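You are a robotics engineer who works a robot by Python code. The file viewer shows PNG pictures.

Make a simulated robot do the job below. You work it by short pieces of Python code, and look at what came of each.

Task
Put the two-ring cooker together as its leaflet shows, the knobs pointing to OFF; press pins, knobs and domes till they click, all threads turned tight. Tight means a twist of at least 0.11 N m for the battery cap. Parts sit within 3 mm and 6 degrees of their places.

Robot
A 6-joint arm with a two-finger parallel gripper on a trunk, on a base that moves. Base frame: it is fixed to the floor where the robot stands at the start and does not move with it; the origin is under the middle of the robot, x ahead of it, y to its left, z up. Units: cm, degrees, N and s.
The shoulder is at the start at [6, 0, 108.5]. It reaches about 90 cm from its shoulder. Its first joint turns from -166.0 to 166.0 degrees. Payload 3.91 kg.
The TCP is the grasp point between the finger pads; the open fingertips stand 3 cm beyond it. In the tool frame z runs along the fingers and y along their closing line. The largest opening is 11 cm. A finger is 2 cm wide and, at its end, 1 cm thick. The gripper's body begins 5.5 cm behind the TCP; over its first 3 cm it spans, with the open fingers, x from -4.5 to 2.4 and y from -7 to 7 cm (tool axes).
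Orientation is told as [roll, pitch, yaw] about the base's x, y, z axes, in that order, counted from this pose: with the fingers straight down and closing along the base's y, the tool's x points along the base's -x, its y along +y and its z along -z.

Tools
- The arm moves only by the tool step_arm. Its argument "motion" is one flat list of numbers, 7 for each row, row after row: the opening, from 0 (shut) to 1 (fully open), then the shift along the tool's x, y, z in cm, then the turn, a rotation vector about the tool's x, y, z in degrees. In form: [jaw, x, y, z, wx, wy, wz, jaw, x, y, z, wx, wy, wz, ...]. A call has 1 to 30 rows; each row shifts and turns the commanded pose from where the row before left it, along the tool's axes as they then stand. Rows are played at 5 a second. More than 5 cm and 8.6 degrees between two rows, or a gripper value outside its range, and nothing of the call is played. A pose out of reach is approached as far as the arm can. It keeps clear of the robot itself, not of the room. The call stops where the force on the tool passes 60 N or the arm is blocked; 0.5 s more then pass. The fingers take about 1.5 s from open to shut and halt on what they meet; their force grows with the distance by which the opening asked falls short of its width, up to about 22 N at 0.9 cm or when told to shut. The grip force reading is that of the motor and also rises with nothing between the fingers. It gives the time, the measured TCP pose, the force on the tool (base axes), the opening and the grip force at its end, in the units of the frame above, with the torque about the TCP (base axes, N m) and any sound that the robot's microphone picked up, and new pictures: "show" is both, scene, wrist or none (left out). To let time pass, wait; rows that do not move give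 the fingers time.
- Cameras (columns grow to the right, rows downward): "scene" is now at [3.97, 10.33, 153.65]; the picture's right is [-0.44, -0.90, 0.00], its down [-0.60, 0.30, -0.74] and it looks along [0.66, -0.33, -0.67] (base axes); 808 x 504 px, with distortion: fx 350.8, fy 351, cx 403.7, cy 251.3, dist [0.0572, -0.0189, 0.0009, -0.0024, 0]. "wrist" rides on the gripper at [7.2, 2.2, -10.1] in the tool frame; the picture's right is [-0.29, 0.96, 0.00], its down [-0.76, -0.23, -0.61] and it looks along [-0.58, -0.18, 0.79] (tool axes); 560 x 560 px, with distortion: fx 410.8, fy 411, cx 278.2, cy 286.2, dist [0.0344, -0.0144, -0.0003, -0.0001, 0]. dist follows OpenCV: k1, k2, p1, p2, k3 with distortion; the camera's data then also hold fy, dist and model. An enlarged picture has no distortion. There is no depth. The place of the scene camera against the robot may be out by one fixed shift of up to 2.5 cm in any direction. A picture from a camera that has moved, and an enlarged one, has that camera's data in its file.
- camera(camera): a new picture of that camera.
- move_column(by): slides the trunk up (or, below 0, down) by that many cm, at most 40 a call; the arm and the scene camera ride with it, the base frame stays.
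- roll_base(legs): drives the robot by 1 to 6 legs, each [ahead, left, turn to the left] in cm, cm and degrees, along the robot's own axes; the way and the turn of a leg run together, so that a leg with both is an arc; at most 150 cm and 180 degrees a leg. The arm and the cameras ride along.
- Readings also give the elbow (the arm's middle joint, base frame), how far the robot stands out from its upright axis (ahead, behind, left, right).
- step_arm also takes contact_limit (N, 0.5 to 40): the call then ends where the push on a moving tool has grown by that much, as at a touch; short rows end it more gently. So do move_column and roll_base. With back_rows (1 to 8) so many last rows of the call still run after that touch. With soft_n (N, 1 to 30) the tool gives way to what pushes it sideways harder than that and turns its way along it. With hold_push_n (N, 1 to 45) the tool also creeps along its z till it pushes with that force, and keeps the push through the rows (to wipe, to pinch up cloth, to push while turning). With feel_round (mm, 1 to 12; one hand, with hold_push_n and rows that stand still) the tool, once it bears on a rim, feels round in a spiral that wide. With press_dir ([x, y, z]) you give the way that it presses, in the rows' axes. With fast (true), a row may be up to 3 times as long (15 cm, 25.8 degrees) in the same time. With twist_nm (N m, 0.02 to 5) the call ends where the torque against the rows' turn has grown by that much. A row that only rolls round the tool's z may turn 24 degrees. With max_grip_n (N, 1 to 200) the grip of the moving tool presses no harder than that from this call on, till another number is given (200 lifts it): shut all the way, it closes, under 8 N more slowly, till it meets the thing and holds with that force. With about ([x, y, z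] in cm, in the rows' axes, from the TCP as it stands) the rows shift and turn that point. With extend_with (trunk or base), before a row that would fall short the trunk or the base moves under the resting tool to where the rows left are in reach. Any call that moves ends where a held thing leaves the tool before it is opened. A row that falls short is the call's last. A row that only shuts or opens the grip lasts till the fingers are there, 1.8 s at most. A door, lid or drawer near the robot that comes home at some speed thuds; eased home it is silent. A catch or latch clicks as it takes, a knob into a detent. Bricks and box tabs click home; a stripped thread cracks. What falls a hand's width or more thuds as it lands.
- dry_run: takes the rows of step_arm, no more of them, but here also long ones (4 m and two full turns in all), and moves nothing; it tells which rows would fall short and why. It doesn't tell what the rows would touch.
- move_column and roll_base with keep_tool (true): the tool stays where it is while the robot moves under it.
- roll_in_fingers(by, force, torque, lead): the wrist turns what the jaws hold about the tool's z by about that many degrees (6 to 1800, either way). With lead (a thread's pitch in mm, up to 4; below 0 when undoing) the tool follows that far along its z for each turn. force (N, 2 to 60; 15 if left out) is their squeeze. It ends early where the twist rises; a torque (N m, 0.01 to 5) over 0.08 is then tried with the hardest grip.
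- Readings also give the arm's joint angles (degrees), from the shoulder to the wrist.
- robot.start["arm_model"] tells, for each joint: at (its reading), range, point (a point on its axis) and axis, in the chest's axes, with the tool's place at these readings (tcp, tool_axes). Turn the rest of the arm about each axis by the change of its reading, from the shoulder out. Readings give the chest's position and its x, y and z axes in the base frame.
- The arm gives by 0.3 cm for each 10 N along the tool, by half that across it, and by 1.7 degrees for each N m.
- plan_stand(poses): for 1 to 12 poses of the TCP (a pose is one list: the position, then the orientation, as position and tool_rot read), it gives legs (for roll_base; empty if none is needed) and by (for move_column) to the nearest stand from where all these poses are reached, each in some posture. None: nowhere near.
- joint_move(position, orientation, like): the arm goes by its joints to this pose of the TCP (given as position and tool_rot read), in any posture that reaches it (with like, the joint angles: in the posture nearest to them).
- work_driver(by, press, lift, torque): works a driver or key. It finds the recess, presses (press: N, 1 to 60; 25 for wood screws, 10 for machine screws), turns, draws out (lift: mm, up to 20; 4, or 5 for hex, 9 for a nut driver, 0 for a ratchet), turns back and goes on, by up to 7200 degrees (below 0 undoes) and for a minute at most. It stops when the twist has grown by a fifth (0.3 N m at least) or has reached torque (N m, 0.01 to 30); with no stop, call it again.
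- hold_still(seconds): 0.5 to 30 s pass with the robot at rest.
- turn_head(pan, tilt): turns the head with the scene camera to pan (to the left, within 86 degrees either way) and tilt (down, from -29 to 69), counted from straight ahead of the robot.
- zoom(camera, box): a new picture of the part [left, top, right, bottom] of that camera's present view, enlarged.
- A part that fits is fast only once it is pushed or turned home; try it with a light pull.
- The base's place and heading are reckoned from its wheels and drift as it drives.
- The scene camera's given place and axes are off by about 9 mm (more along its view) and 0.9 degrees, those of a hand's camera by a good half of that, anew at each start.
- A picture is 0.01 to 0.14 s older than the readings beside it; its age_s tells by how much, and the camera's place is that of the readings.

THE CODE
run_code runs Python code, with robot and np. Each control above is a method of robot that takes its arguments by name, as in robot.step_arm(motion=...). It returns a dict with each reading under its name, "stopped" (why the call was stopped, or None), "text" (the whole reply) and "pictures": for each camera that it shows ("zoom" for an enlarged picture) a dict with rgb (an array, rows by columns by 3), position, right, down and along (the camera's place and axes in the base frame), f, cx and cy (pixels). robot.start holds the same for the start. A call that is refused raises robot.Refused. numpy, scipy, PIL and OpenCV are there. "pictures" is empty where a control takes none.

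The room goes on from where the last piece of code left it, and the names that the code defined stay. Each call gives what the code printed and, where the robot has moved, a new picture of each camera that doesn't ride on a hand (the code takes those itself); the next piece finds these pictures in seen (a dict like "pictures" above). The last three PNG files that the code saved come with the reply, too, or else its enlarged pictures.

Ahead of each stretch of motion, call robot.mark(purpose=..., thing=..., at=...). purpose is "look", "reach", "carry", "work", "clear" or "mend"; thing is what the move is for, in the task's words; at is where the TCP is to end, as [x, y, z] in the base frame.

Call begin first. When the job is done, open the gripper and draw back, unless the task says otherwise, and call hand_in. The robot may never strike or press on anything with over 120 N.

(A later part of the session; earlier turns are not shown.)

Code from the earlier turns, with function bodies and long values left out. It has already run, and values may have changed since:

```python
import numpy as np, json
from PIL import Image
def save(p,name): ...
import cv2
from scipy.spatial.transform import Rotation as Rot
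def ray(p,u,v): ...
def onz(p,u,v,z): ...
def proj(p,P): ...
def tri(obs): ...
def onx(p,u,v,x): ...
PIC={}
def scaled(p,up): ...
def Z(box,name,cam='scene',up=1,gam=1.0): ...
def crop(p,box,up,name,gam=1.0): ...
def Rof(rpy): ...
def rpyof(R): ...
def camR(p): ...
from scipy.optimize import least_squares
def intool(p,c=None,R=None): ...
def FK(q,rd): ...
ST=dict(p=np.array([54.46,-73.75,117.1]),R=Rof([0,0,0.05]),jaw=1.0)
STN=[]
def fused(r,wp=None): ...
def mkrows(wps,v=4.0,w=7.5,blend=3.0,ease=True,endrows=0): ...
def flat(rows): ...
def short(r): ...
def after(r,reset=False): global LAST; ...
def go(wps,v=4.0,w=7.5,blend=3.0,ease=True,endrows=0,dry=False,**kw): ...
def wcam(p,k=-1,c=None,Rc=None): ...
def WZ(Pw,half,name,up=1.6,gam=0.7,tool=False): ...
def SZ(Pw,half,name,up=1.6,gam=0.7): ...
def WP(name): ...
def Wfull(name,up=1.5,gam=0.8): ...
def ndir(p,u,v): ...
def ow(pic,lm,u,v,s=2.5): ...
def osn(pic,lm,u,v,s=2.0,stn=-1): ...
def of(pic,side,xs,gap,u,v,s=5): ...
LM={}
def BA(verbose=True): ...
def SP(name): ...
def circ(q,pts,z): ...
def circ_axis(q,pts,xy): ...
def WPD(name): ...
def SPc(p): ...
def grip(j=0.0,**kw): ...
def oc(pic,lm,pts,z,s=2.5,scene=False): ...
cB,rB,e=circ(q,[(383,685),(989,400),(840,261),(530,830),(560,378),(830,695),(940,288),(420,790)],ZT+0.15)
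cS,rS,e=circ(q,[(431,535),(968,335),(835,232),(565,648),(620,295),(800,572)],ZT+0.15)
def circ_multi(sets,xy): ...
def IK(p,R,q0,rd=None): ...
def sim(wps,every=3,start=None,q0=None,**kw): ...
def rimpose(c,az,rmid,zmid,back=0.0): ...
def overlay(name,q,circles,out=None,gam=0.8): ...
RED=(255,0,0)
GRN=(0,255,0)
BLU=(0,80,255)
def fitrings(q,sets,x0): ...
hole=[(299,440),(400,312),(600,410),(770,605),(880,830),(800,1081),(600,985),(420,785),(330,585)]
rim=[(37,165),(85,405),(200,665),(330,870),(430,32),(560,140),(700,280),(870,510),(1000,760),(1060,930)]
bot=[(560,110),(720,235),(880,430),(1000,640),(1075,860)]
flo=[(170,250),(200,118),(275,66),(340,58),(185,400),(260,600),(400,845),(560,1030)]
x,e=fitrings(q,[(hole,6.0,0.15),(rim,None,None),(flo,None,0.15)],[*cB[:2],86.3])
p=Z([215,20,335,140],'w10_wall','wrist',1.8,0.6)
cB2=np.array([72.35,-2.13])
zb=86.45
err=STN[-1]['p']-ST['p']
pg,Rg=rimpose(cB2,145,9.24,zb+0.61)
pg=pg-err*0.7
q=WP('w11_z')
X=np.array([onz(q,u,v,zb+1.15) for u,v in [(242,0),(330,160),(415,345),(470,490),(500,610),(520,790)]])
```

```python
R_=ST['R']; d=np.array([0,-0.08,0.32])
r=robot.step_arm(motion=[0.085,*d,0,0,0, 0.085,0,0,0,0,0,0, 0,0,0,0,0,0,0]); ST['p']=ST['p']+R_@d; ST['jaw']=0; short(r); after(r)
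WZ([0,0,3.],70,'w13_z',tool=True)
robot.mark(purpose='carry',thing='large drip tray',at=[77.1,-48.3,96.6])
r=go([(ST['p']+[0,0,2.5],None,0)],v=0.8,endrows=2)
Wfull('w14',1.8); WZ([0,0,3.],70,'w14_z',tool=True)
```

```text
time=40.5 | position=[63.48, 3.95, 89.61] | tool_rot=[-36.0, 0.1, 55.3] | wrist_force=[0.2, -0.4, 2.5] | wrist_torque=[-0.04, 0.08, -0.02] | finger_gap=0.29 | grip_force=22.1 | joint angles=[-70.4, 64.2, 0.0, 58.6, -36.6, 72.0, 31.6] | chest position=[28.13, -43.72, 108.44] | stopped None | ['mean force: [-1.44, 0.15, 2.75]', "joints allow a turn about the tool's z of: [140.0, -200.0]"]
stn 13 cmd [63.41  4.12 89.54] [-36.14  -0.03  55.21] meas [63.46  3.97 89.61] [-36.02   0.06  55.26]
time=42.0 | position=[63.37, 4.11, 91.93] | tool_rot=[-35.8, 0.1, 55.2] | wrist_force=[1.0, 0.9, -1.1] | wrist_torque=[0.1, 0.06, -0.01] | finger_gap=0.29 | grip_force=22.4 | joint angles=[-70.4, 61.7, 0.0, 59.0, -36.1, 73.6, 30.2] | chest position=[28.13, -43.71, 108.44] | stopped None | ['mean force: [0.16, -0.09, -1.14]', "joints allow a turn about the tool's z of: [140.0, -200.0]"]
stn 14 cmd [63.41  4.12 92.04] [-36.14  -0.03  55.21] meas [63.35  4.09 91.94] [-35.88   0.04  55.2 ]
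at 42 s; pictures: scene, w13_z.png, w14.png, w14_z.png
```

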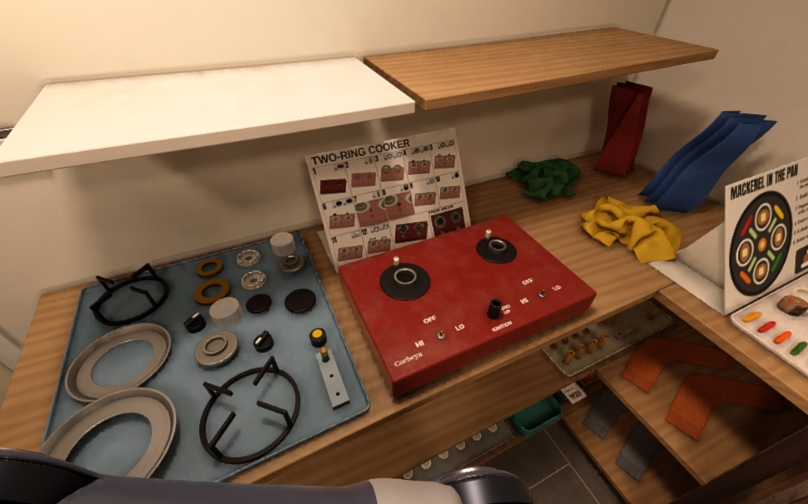

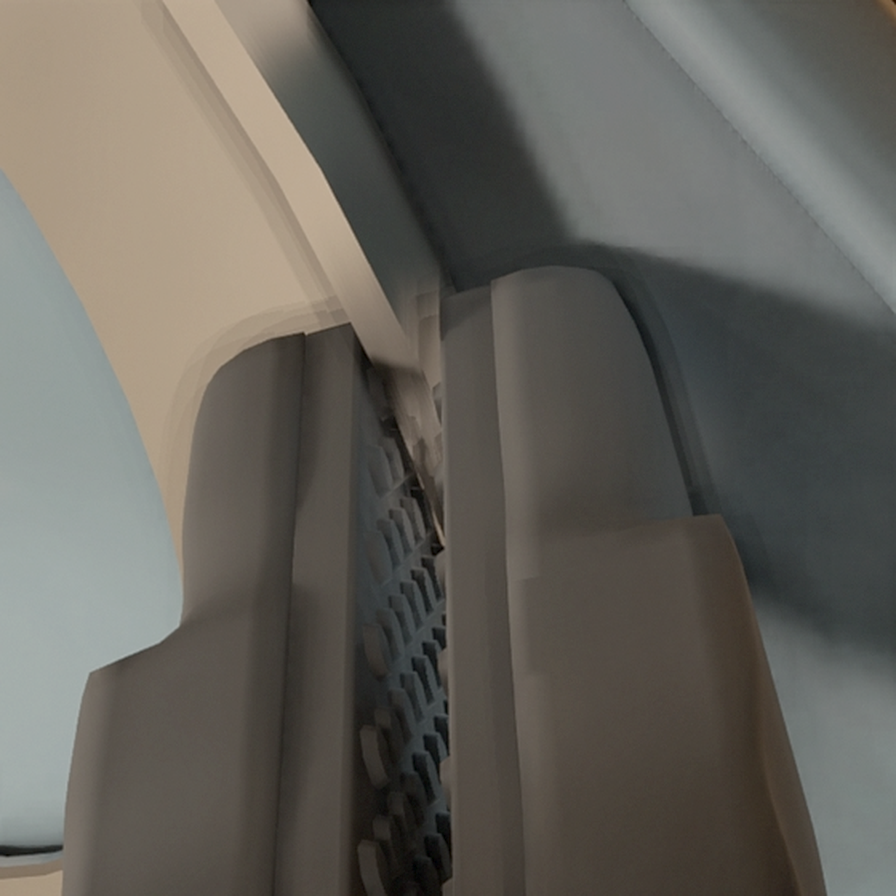

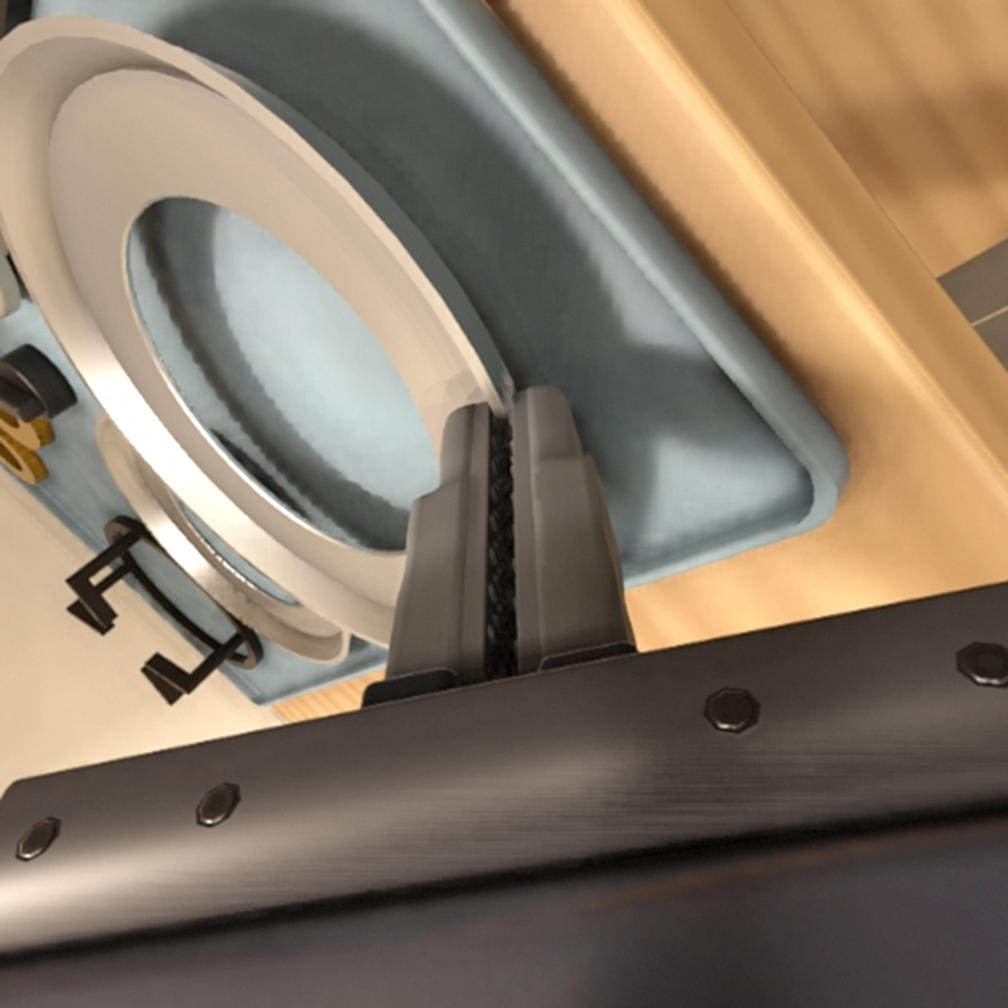

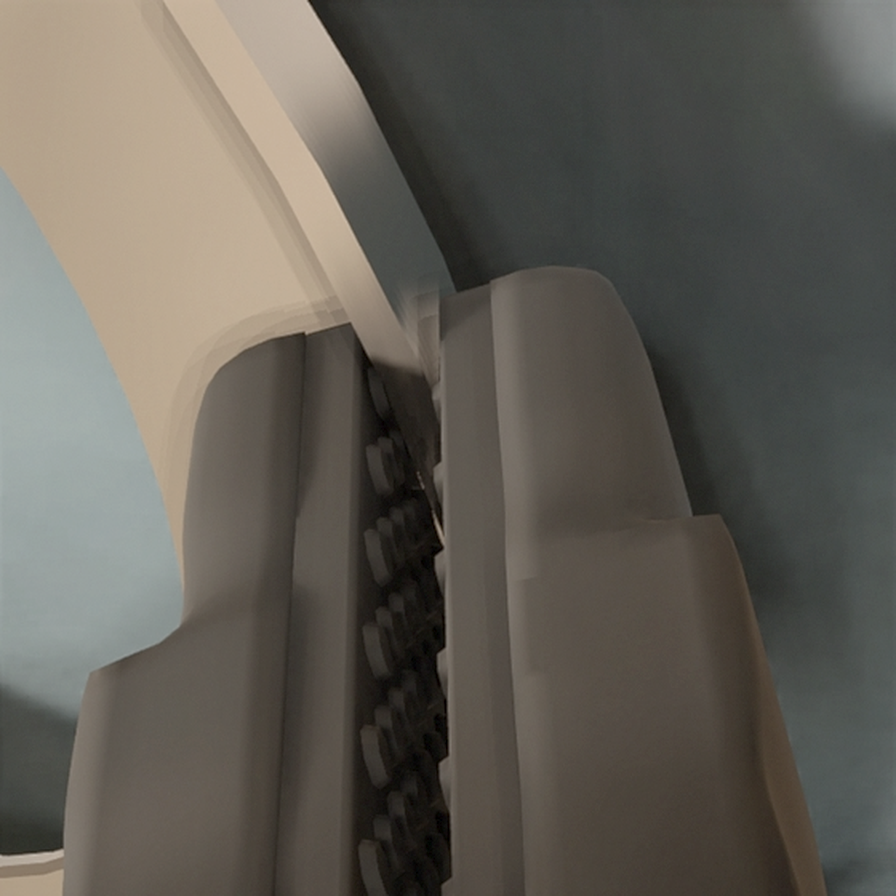

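```python
from scipy.ndimage import map_coordinates, gaussian_filter
def basis(n):
    n=n/np.linalg.norm(n); a=np.cross(n,[1,0,0.]) if abs(n[0])<.9 else np.cross(n,[0,1,0.]); a/=np.linalg.norm(a); return a,np.cross(n,a),n
def onplane(q,u,v,c,n):
    o,d=ray(q,u,v); return o+d*((c-o)@n)/(d@n)
def ring3(c,n,rad,dz,ang):
    a,b,n=basis(n); return c+n*dz+rad*(np.outer(np.cos(ang),a)+np.outer(np.sin(ang),b))
def fit3(q,sets,c0,n0,free_n=True,sig_n=None):
    """sets: (pts,r,dz); returns centre and normal"""
    a,b,n0=basis(np.array(n0,float))
    def N(x): n=n0+a*x[3]+b*x[4]; return n/np.linalg.norm(n)
    def f(x):
        n=N(x);out=[]
        for pts,rad,dz in sets:
            c=x[:3]+n*dz
            out+=[np.linalg.norm(onplane(q,u,v,c,n)-c)-rad for u,v in pts]
        w=1e3 if not free_n else (0 if sig_n is None else 0.02/np.radians(sig_n))
        return np.r_[out,x[3]*w,x[4]*w]
    s=least_squares(f,np.r_[c0,0,0],loss='soft_l1',f_scale=0.04); return s.x[:3],N(s.x),np.abs(s.fun).max(),np.sqrt(np.mean(s.fun**2))
def snap(q,c,n,rad,dz,win=8,step=4,mask=None,minr=6):
    ang=np.radians(np.arange(0,360,step)); Pp=proj(q,ring3(c,n,rad,dz,ang)); Q=proj(q,ring3(c,n,rad,dz,ang+0.01))
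    g=[gaussian_filter(q['rgb'][...,k].astype(float),1.2) for k in range(3)]; H,W=g[0].shape; out=[]
    for p_,q_ in zip(Pp,Q):
        if not(win<p_[0]<W-win and win<p_[1]<H-win): continue
        if mask is not None and not mask(*p_): continue
        t=(q_-p_)/np.linalg.norm(q_-p_); nn=np.array([-t[1],t[0]]); s=np.arange(-win,win+.01,.25)
        G=0
        for k in range(3):
            prof=np.mean([map_coordinates(g[k],[p_[1]+s*nn[1]+o*t[1],p_[0]+s*nn[0]+o*t[0]],order=1) for o in (-2,0,2)],0)
            G=G+np.abs(np.gradient(prof,.25))
        i=np.argmax(G)
        if 0<i<len(s)-1 and G[i]>minr*.3: out.append(tuple(p_+nn*s[i]))
    return out
def over3(name,q,rings,pts=(),gam=0.8):
    im=(255*(PIC[name]['rgb']/255.)**gam).astype(np.uint8).copy(); ang=np.radians(np.arange(0,360,4.))
    for (c,n,rad,dz),col in zip(rings,[RED,GRN,BLU,(255,0,255),(0,255,255),(255,255,0)]*3):
        for u,v in proj(q,ring3(np.array(c,float),np.array(n,float),rad,dz,ang)):
            if -10<u<3000 and -10<v<3000: cv2.circle(im,(int(round(u)),int(round(v))),1,col,-1)
    for u,v in pts: cv2.circle(im,(int(round(u)),int(round(v))),4,(255,255,0),1)
    Image.fromarray(im).save(name+'.png')
p=Z([0,0,330,330],'w14_h','wrist',2.0,0.8);p['stn']=14
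q=intool(p)
c0=STN[13]['R'].T@(np.r_[cB2,zb]-STN[13]['p']); n0=STN[13]['R'].T@np.array([0,0,1.]); print(c0,n0)
over3('w14_h',q,[(c0,n0,6.0,0.15),(c0,n0,9.79,1.15),(c0,n0,8.66,.15)])
```

```text
[-0.06 -6.86  8.9 ] [ 0.   -0.59 -0.81]
at 42 s; pictures: w14_h.png
```

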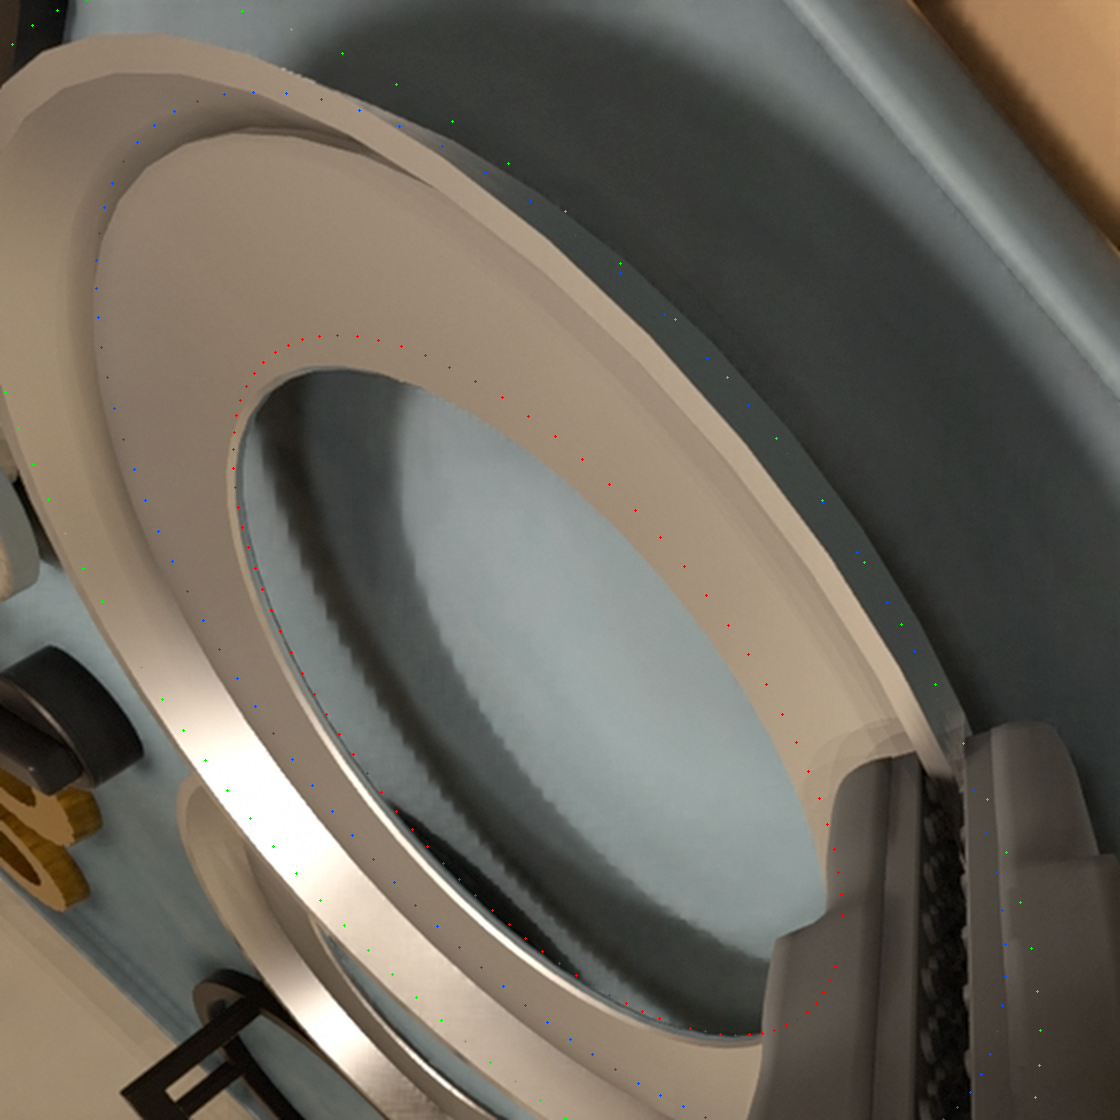

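```python
hole=[(226,480),(262,398),(330,366),(430,392),(560,480),(680,608),(770,745),(815,850),(730,1046),(600,1000),(470,905),(350,775),(260,615)]
rim=[(30,70),(140,34),(290,75),(420,140),(555,242),(700,390),(830,555),(900,670),(30,500),(130,690),(260,870),(420,1030),(500,1095)]
c,n,e,rms=fit3(q,[(hole,6.0,.15),(rim,9.79,1.15)],c0,n0);print(c,n,e,rms)
m=lambda u,v: not(u>760 and v>720)
for it in range(2):
    h=snap(q,c,n,6.0,.15,win=5,mask=m); ri=snap(q,c,n,9.79,1.15,win=5,mask=m)
    c,n,e,rms=fit3(q,[(h,6.0,.15),(ri,9.79,1.15)],c,n);print(c,n,e,rms,len(h),len(ri))
over3('w14_h',q,[(c,n,6.0,0.15),(c,n,9.79,1.15),(c,n,8.66,.15)])
print('normal in base',STN[14]['R']@n, 'tilt vs grasp',np.degrees(np.arccos(n@n0)))
HB=(c,n)
```

```text
[-0.41 -7.31  9.19] [ 0.01 -0.57 -0.82] 0.4849978384772484 0.1437109434029823
[-0.38 -7.21  9.02] [ 0.   -0.58 -0.82] 0.5357324811521043 0.07631472453508525 64 37
[-0.37 -7.19  9.  ] [ 0.   -0.58 -0.82] 0.05772828296902155 0.018232272255033842 63 22
normal in base [-0.01  0.    1.  ] tilt vs grasp 0.7463037545139382
at 42 s; pictures: w14_h.png
```

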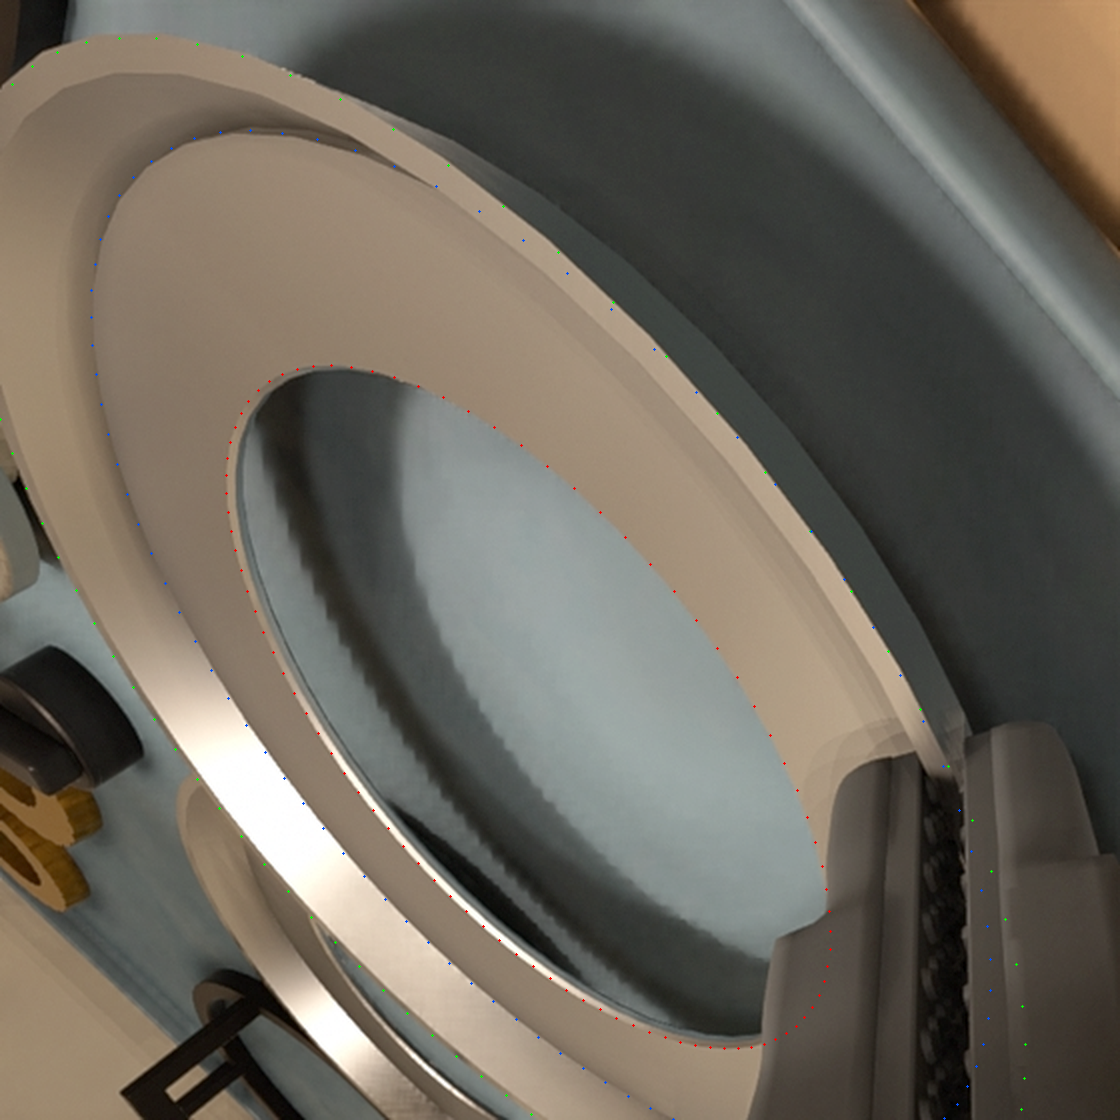

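```python
def placepose(held,target,Rnom):
    c,n=held; v=Rnom@n; ax=np.cross(v,[0,0,1.]); s=np.linalg.norm(ax)
    R=Rnom if s<1e-9 else Rot.from_rotvec(ax/s*np.arctan2(s,v[2])).as_matrix()@Rnom
    return np.array(target,float)-R@c,R
ZC=93.55
pp,Rp=placepose(HB,[*LM['burL'][:2],ZC],Rof([-36,0,20])); print(pp,rpyof(Rp))
p0=ST['p'].copy()
path=[(p0+[0,-1,6],None,0),(p0+[3,-10,11.5],Rof([-36,0,49]),0),(pp+[-1,4,6.6],Rp,0),(pp+[0,0,4.4],Rp,0)]
q=sim(path,v=3.2,blend=4)
r=go(path,v=3.2,blend=4)
p=Z([0,0,330,330],'w15_h','wrist',2.0,0.8);p['stn']=len(STN)-1
over3('w15_h',intool(p),[(*HB,6.0,0.15),(*HB,9.79,1.15)])
SZ([81,-59,96],45,'s15')
```

```text
[ 76.83 -48.65  96.74] [-35.29   0.2   20.  ]
0 [63.41  3.86 93.59] [-70.  60.  60. -36.  75.  29.] wrist [ 53.48  10.75 110.15] err 0.00
3 [ 64.69  -0.7  100.37] [-67.  49.  67. -36.  77.  27.] wrist [ 55.1    6.63 116.94] err 0.00
6 [ 67.16  -8.97 103.5 ] [-60.  40.  78. -36.  75.  27.] wrist [ 58.41  -0.72 120.1 ] err 0.00
9 [ 69.4  -18.17 103.47] [-51.  33.  89. -37.  71.  28.] wrist [ 61.74  -8.97 120.11] err 0.00
12 [ 71.64 -27.39 103.43] [-40.  29.  96. -39.  66.  27.] wrist [ 65.17 -17.36 120.1 ] err 0.00
15 [ 73.87 -36.6  103.38] [-27.  26. 100. -41.  62.  24.] wrist [ 68.69 -25.9  120.09] err 0.00
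18 [ 76.08 -45.65 102.71] [-13.  27. 100. -43.  57.  19.] wrist [ 72.08 -34.51 119.45] err 0.00
20 [ 76.83 -48.65 101.14] [ -9.  29. 100. -45.  53.  18.] wrist [ 72.83 -37.5  117.87] err 0.00
rows 21 max step 4.630951975469262
time=46.7 | position=[76.6, -48.88, 101.03] | tool_rot=[-35.3, 0.2, 19.7] | wrist_force=[0.2, 0.3, -1.1] | wrist_torque=[0.12, 0.04, -0.01] | finger_gap=0.29 | grip_force=22.3 | joint angles=[-9.1, 29.3, 0.0, 100.8, -45.4, 52.7, 18.8] | chest position=[28.13, -44.01, 108.5] | stopped None | ["joints allow a turn about the tool's z of: [150.0, -190.0]"]
stn 15 cmd [ 76.83 -48.65 101.14] [-35.29   0.2   20.  ] meas [ 76.56 -48.85 101.01] [-35.22   0.15  19.62]
at 47 s; pictures: scene, w15_h.png, s15.png
```

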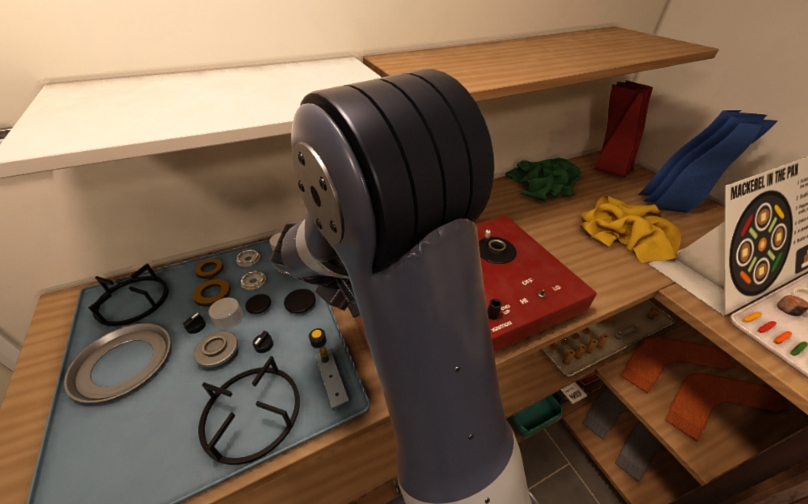

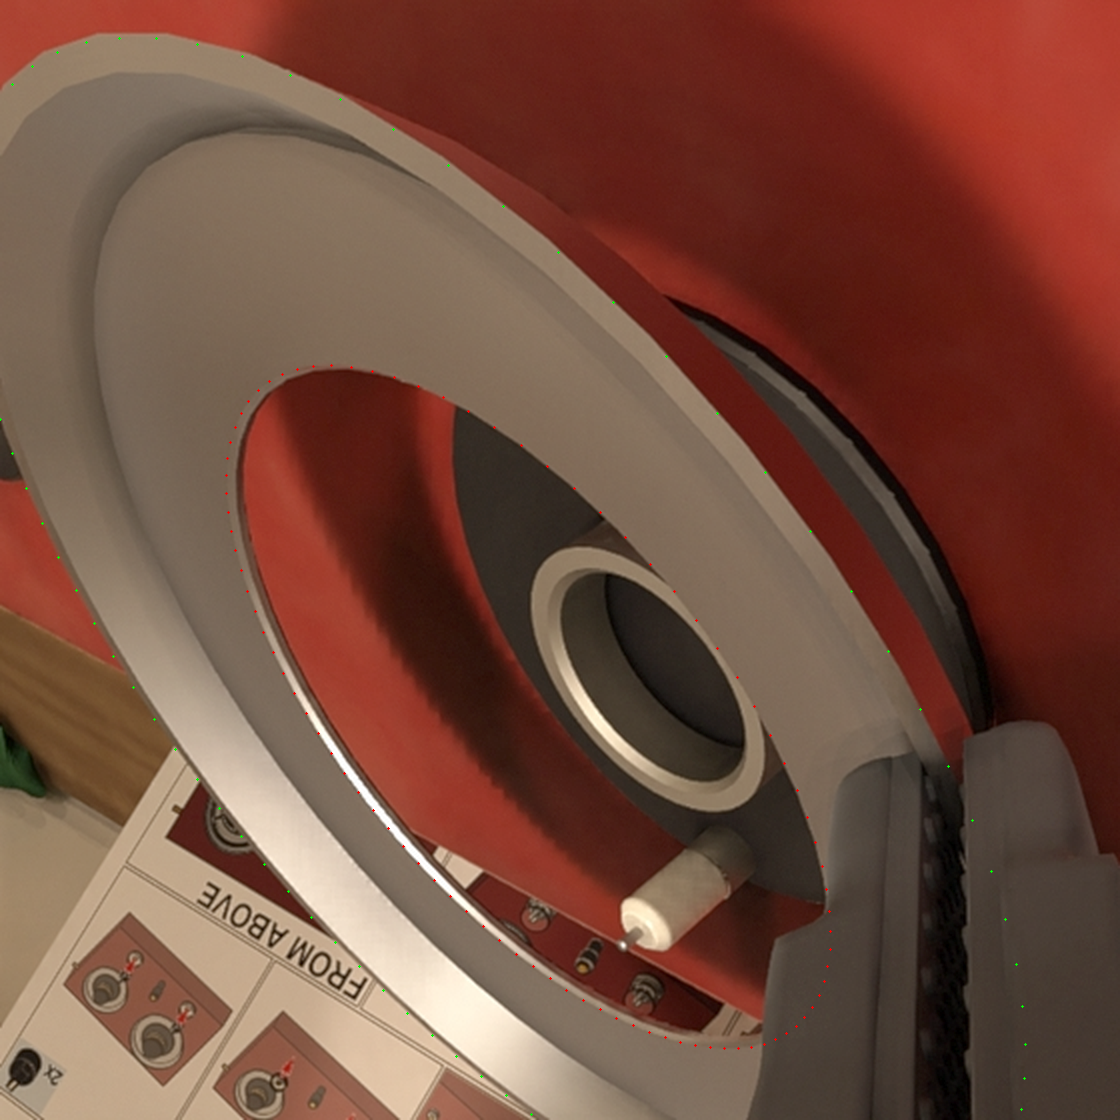

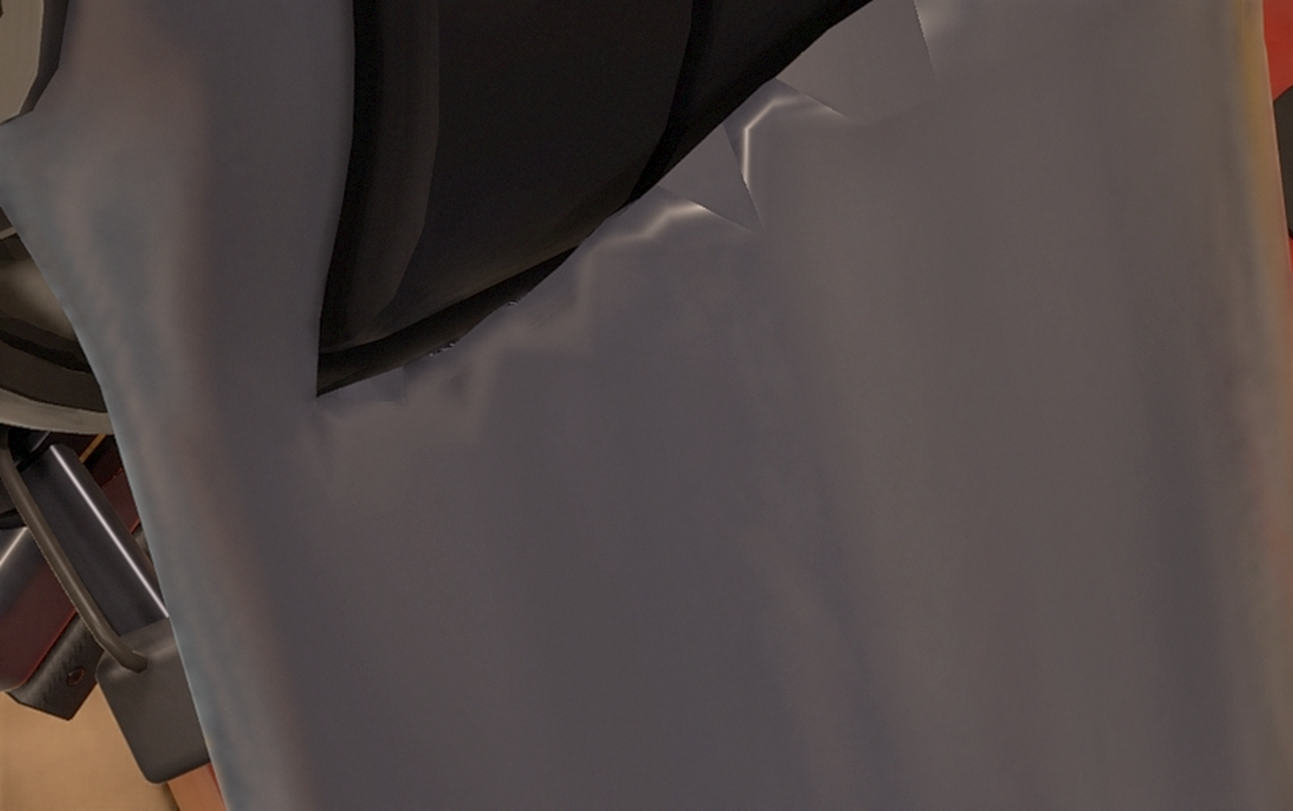

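```python
k=15; p=PIC['w15_h']; q=WP('w15_h'); UP=np.array([0,0,1.])
col=[(531,605),(550,562),(582,546),(650,572),(764,755),(750,798),(710,812),(640,785),(570,715),(540,655)]
disc=[(668,296),(760,345),(880,455),(960,585),(992,700)]
print(circ(q,col,95.25))
c,n,e,rms=fit3(q,[(col,2.52,1.7),(disc,5.78,0)],[*LM['burL'][:2],ZC],UP,free_n=False);print(c,e,rms)
print('disc far',circ_axis(q,[(453,450),(480,580),(560,720),(680,838),(790,895)],c[:2]))
tc=STN[k]['p']+STN[k]['R']@HB[0]; print('tray',tc,STN[k]['R']@HB[1])
over3('w15_h',q,[(c,UP,2.52,1.7),(c,UP,5.78,0),([*tc[:2],c[2]],UP,6.0,0)])
oc('w15_h','burL',col,95.25); 
```

```text
(array([ 80.97, -59.01,  95.25]), np.float64(2.5138596316129824), np.float64(0.05720318256452028))
[ 80.8  -58.84  93.68] 0.09063669621910542 0.03736056404473134
disc far (array([93.86,  5.69]), np.float64(0.036118792403640576))
tray [ 80.61 -59.15  97.81] [-0. -0.  1.]
burL [ 80.97 -59.01  95.25] 2.514 0.057
at 47 s; pictures: w15_h.png
```

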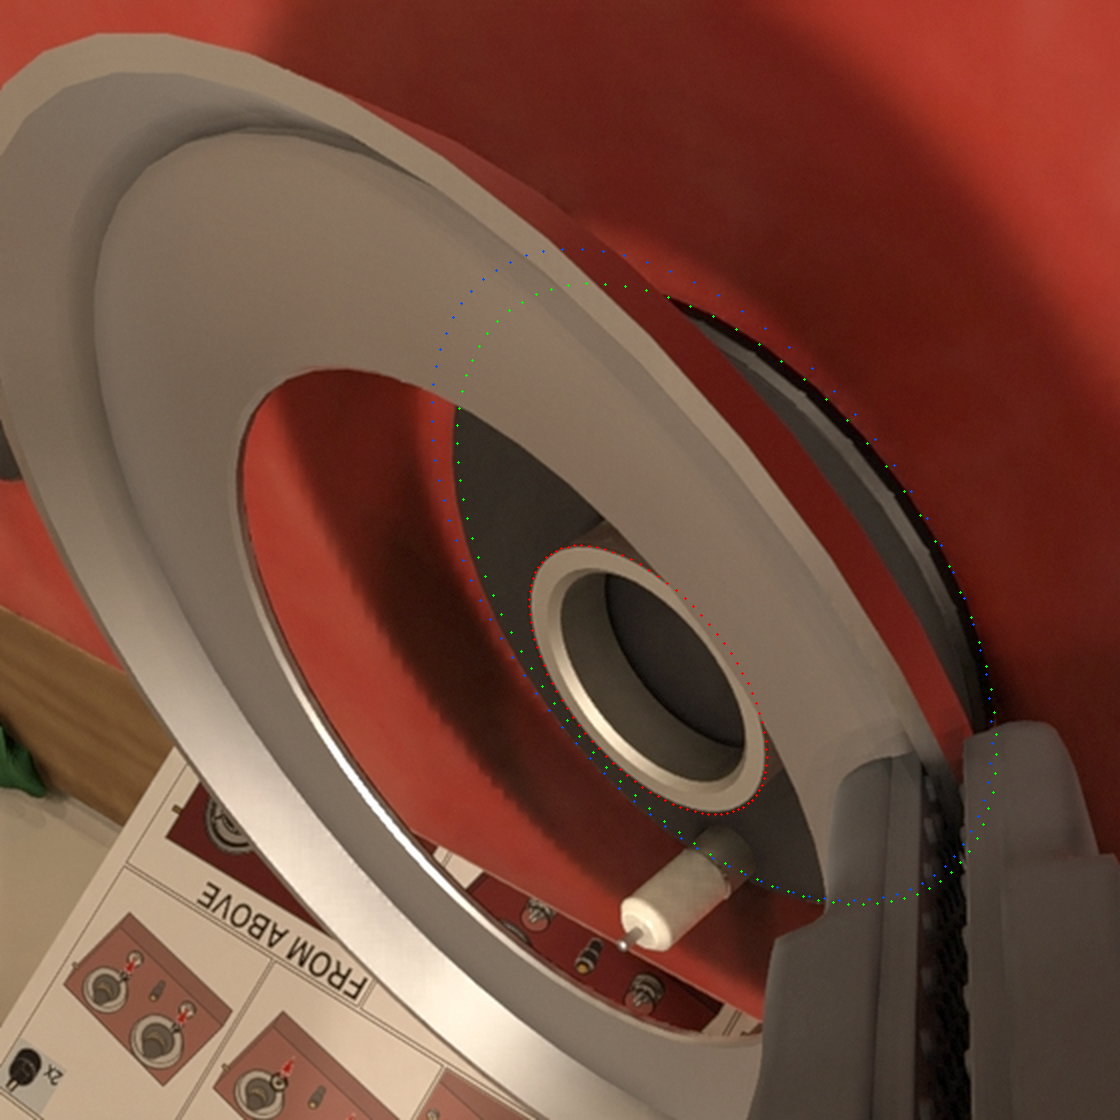

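```python
def sync(rot=True):
    s=STN[-1]; ST['p']=s['p'].copy()
    if rot: ST['R']=s['R'].copy()
sync()
r=go([(ST['p']+[0.32,0.19,-0.6],None,0),(ST['p']+[0.32,0.19,-3.8],None,0)],v=1.2,blend=0.4)
p=Z([40,70,280,310],'w16_h','wrist',2.0,0.8);p['stn']=len(STN)-1
```

```text
time=47.9 | position=[76.93, -48.63, 97.18] | tool_rot=[-35.3, 0.2, 19.7] | wrist_force=[-0.9, 0.7, -0.5] | wrist_torque=[0.12, 0.07, -0.03] | finger_gap=0.29 | grip_force=22.4 | joint angles=[-9.3, 34.5, 0.0, 101.4, -48.8, 48.9, 24.4] | chest position=[28.15, -44.0, 108.5] | stopped None | ["joints allow a turn about the tool's z of: [140.0, -190.0]"]
stn 16 cmd [ 76.88 -48.66  97.21] [-35.22   0.15  19.62] meas [ 76.97 -48.66  97.22] [-35.24   0.17  19.64]
at 48 s; pictures: scene, w16_h.png
```

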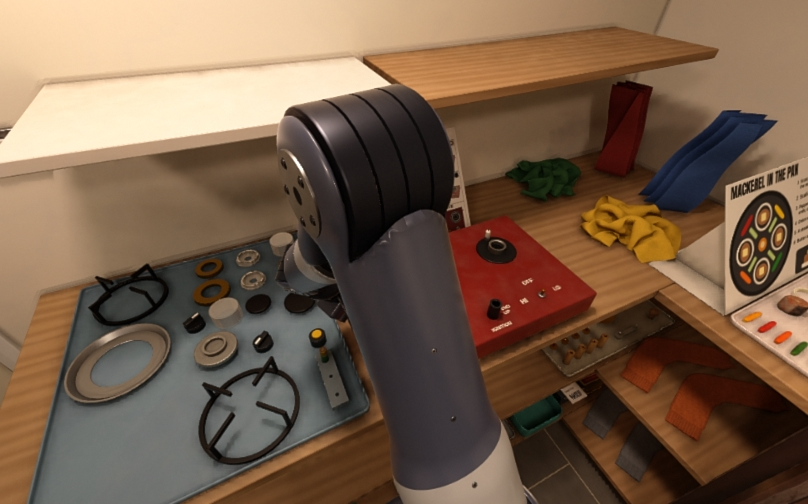

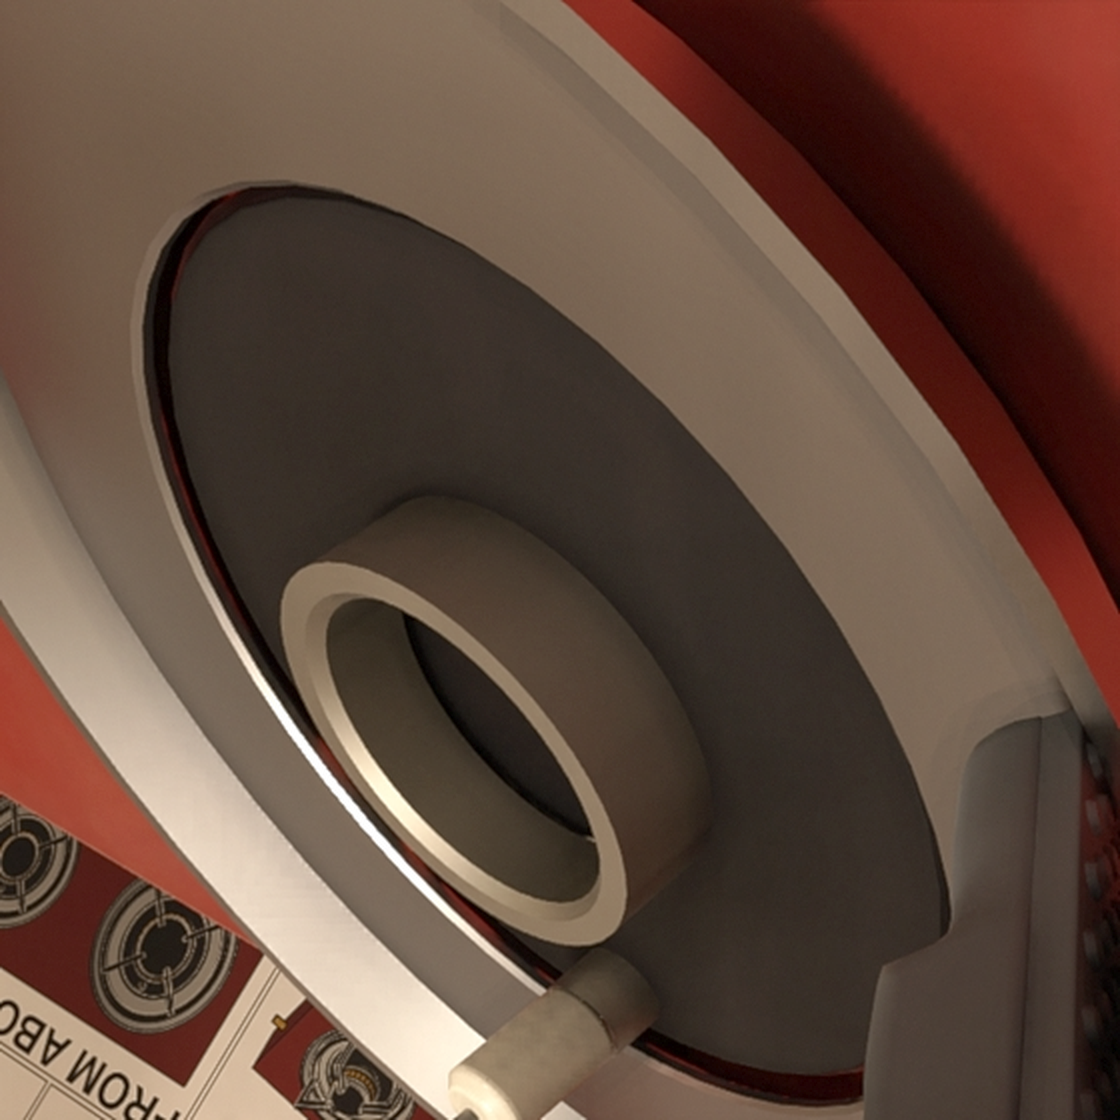

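```python
Rkeep=ST['R'].copy()
r=go([(ST['p']+[0,0,-0.7],None,0)],v=0.14,ease=False,contact_limit=2.5); ST['R']=Rkeep
p=Z([40,70,280,310],'w17_h','wrist',2.0,0.8);p['stn']=len(STN)-1
```

```text
time=49.5 | position=[76.93, -48.69, 96.64] | tool_rot=[-35.1, 0.1, 19.6] | wrist_force=[-0.1, -1.1, -1.2] | wrist_torque=[0.1, 0.07, -0.01] | finger_gap=0.3 | grip_force=22.0 | joint angles=[-9.2, 35.1, 0.0, 101.5, -49.2, 48.4, 25.1] | chest position=[28.14, -44.0, 108.5] | stopped stopped in row 5: the force on the tool changed by as much as was asked; the commanded pose now lies on the row's line, as far along as the tool got | ["joints allow a turn about the tool's z of: [140.0, -190.0]", "stopped in row 5: the force on the tool changed by as much as was asked; the commanded pose now lies on the row's line, as far along as the tool got"]
stn 17 cmd [ 76.93 -48.66  96.67] [-35.14   0.1   19.59] meas [ 76.93 -48.66  96.67] [-35.14   0.1   19.59]
at 50 s; pictures: scene, w17_h.png
```

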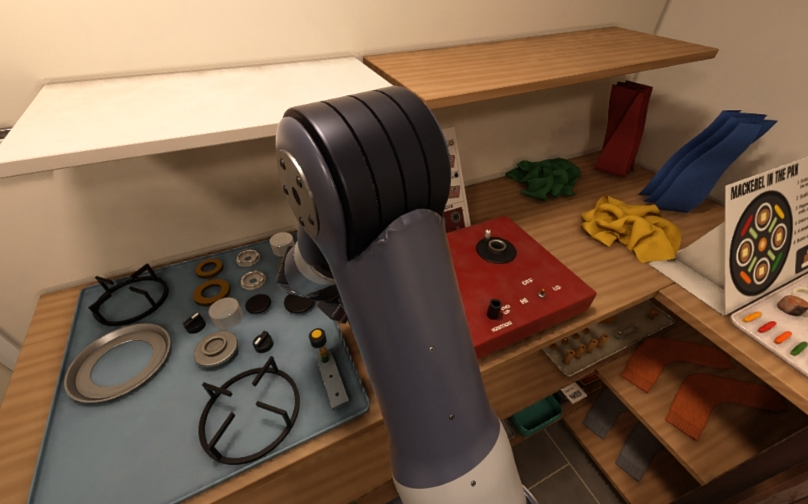

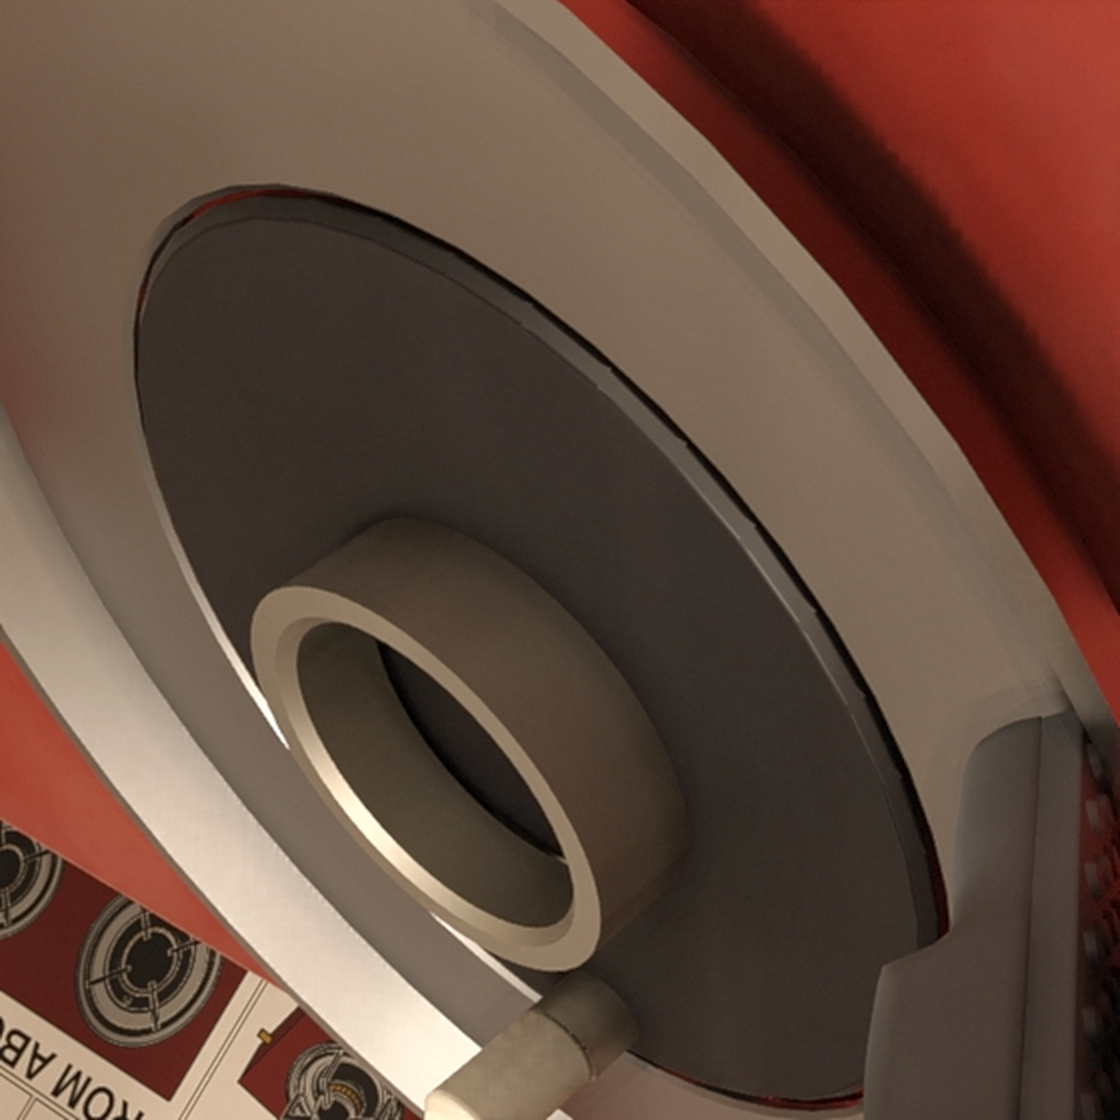

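```python
robot.mark(purpose='clear',thing='large drip tray',at=list(map(float,ST['p']-ST['R'][:,2]*2.5)))
d=np.array([0,0,-0.15]); r=robot.step_arm(motion=[0.085,*d,0,0,0, 0.085,0,0,0,0,0,0]); ST['p']=ST['p']+ST['R']@d; ST['jaw']=.085; short(r)
cS2=cS[:2]+[-0.02,-0.05]
pg,Rg=rimpose(cS2,160,8.04,zb+0.61)
robot.mark(purpose='reach',thing='small drip tray',at=list(map(float,pg)))
p0=ST['p'].copy(); z0=ST['R'][:,2]
path=[(p0-z0*3.5,None,.085),(p0+[-1,9,5],Rof([-36,0,28]),.085),(pg-Rg[:,2]*6+[0,-5,3],Rg,.085),(pg-Rg[:,2]*4,Rg,.085),(pg-Rg[:,2]*1.5,Rg,.085)]
q=sim(path,v=3.6,blend=2.5)
r=go(path,v=3.6,blend=2.5)
p=Z([20,20,340,340],'w18_h','wrist',2.0,0.8);p['stn']=len(STN)-1
over3('w18_h',WP('w18_h'),[([*cS2,zb],UP,5.2,.15),([*cS2,zb],UP,8.59,1.15)])
SZ([81,-59,94],40,'s18',up=1.4)
```

```text
time=50.4 | position=[76.89, -48.41, 96.75] | tool_rot=[-35.2, 0.1, 19.7] | wrist_force=[-1.0, -0.3, 0.2] | wrist_torque=[-0.02, -0.01, 0.0] | finger_gap=1.01 | grip_force=0.1 | joint angles=[-9.5, 34.9, 0.0, 101.6, -49.1, 48.7, 25.1] | chest position=[28.14, -44.0, 108.5] | stopped None | ["joints allow a turn about the tool's z of: [140.0, -190.0]"]
0 [ 76.56 -47.62  98.23] [-11.  33. 101. -47.  51.  24.] wrist [ 72.63 -36.47 114.98] err 0.00
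3 [ 76.03 -38.51 101.59] [-24.  29. 100. -45.  56.  22.] wrist [ 70.15 -27.99 118.17] err 0.00
6 [ 76.99 -28.05 100.43] [-35.  35.  93. -44.  57.  21.] wrist [ 69.11 -18.94 117.02] err 0.00
9 [ 77.97 -17.59  99.2 ] [-44.  42.  83. -43.  58.  17.] wrist [ 68.42 -10.25 115.78] err 0.00
12 [78.96 -7.13 97.97] [-51.  51.  69. -42.  59.   9.] wrist [ 68.12  -1.87 114.55] err 0.00
15 [80.34  1.8  93.69] [-55.  64.  50. -40.  62.   3.] wrist [ 69.01   5.92 110.27] err 0.00
17 [81.95  2.26 90.7 ] [-54.  69.  46. -40.  61.   3.] wrist [ 70.63   6.38 107.29] err 0.00
rows 18 max step 6.939013487169994
time=54.5 | position=[81.78, 2.4, 90.76] | tool_rot=[-35.8, 0.3, 70.0] | wrist_force=[0.5, 0.5, 0.0] | wrist_torque=[-0.03, 0.0, -0.02] | finger_gap=1.01 | grip_force=0.1 | joint angles=[-54.1, 69.1, 0.0, 45.7, -40.2, 61.2, 2.9] | chest position=[28.21, -43.74, 108.46] | stopped None | ["joints allow a turn about the tool's z of: [170.0, -170.0]"]
stn 18 cmd [81.95  2.26 90.7 ] [-36.  -0.  70.] meas [81.76  2.45 90.73] [-35.95   0.38  70.04]
at 55 s; pictures: scene, w18_h.png, s18.png
```

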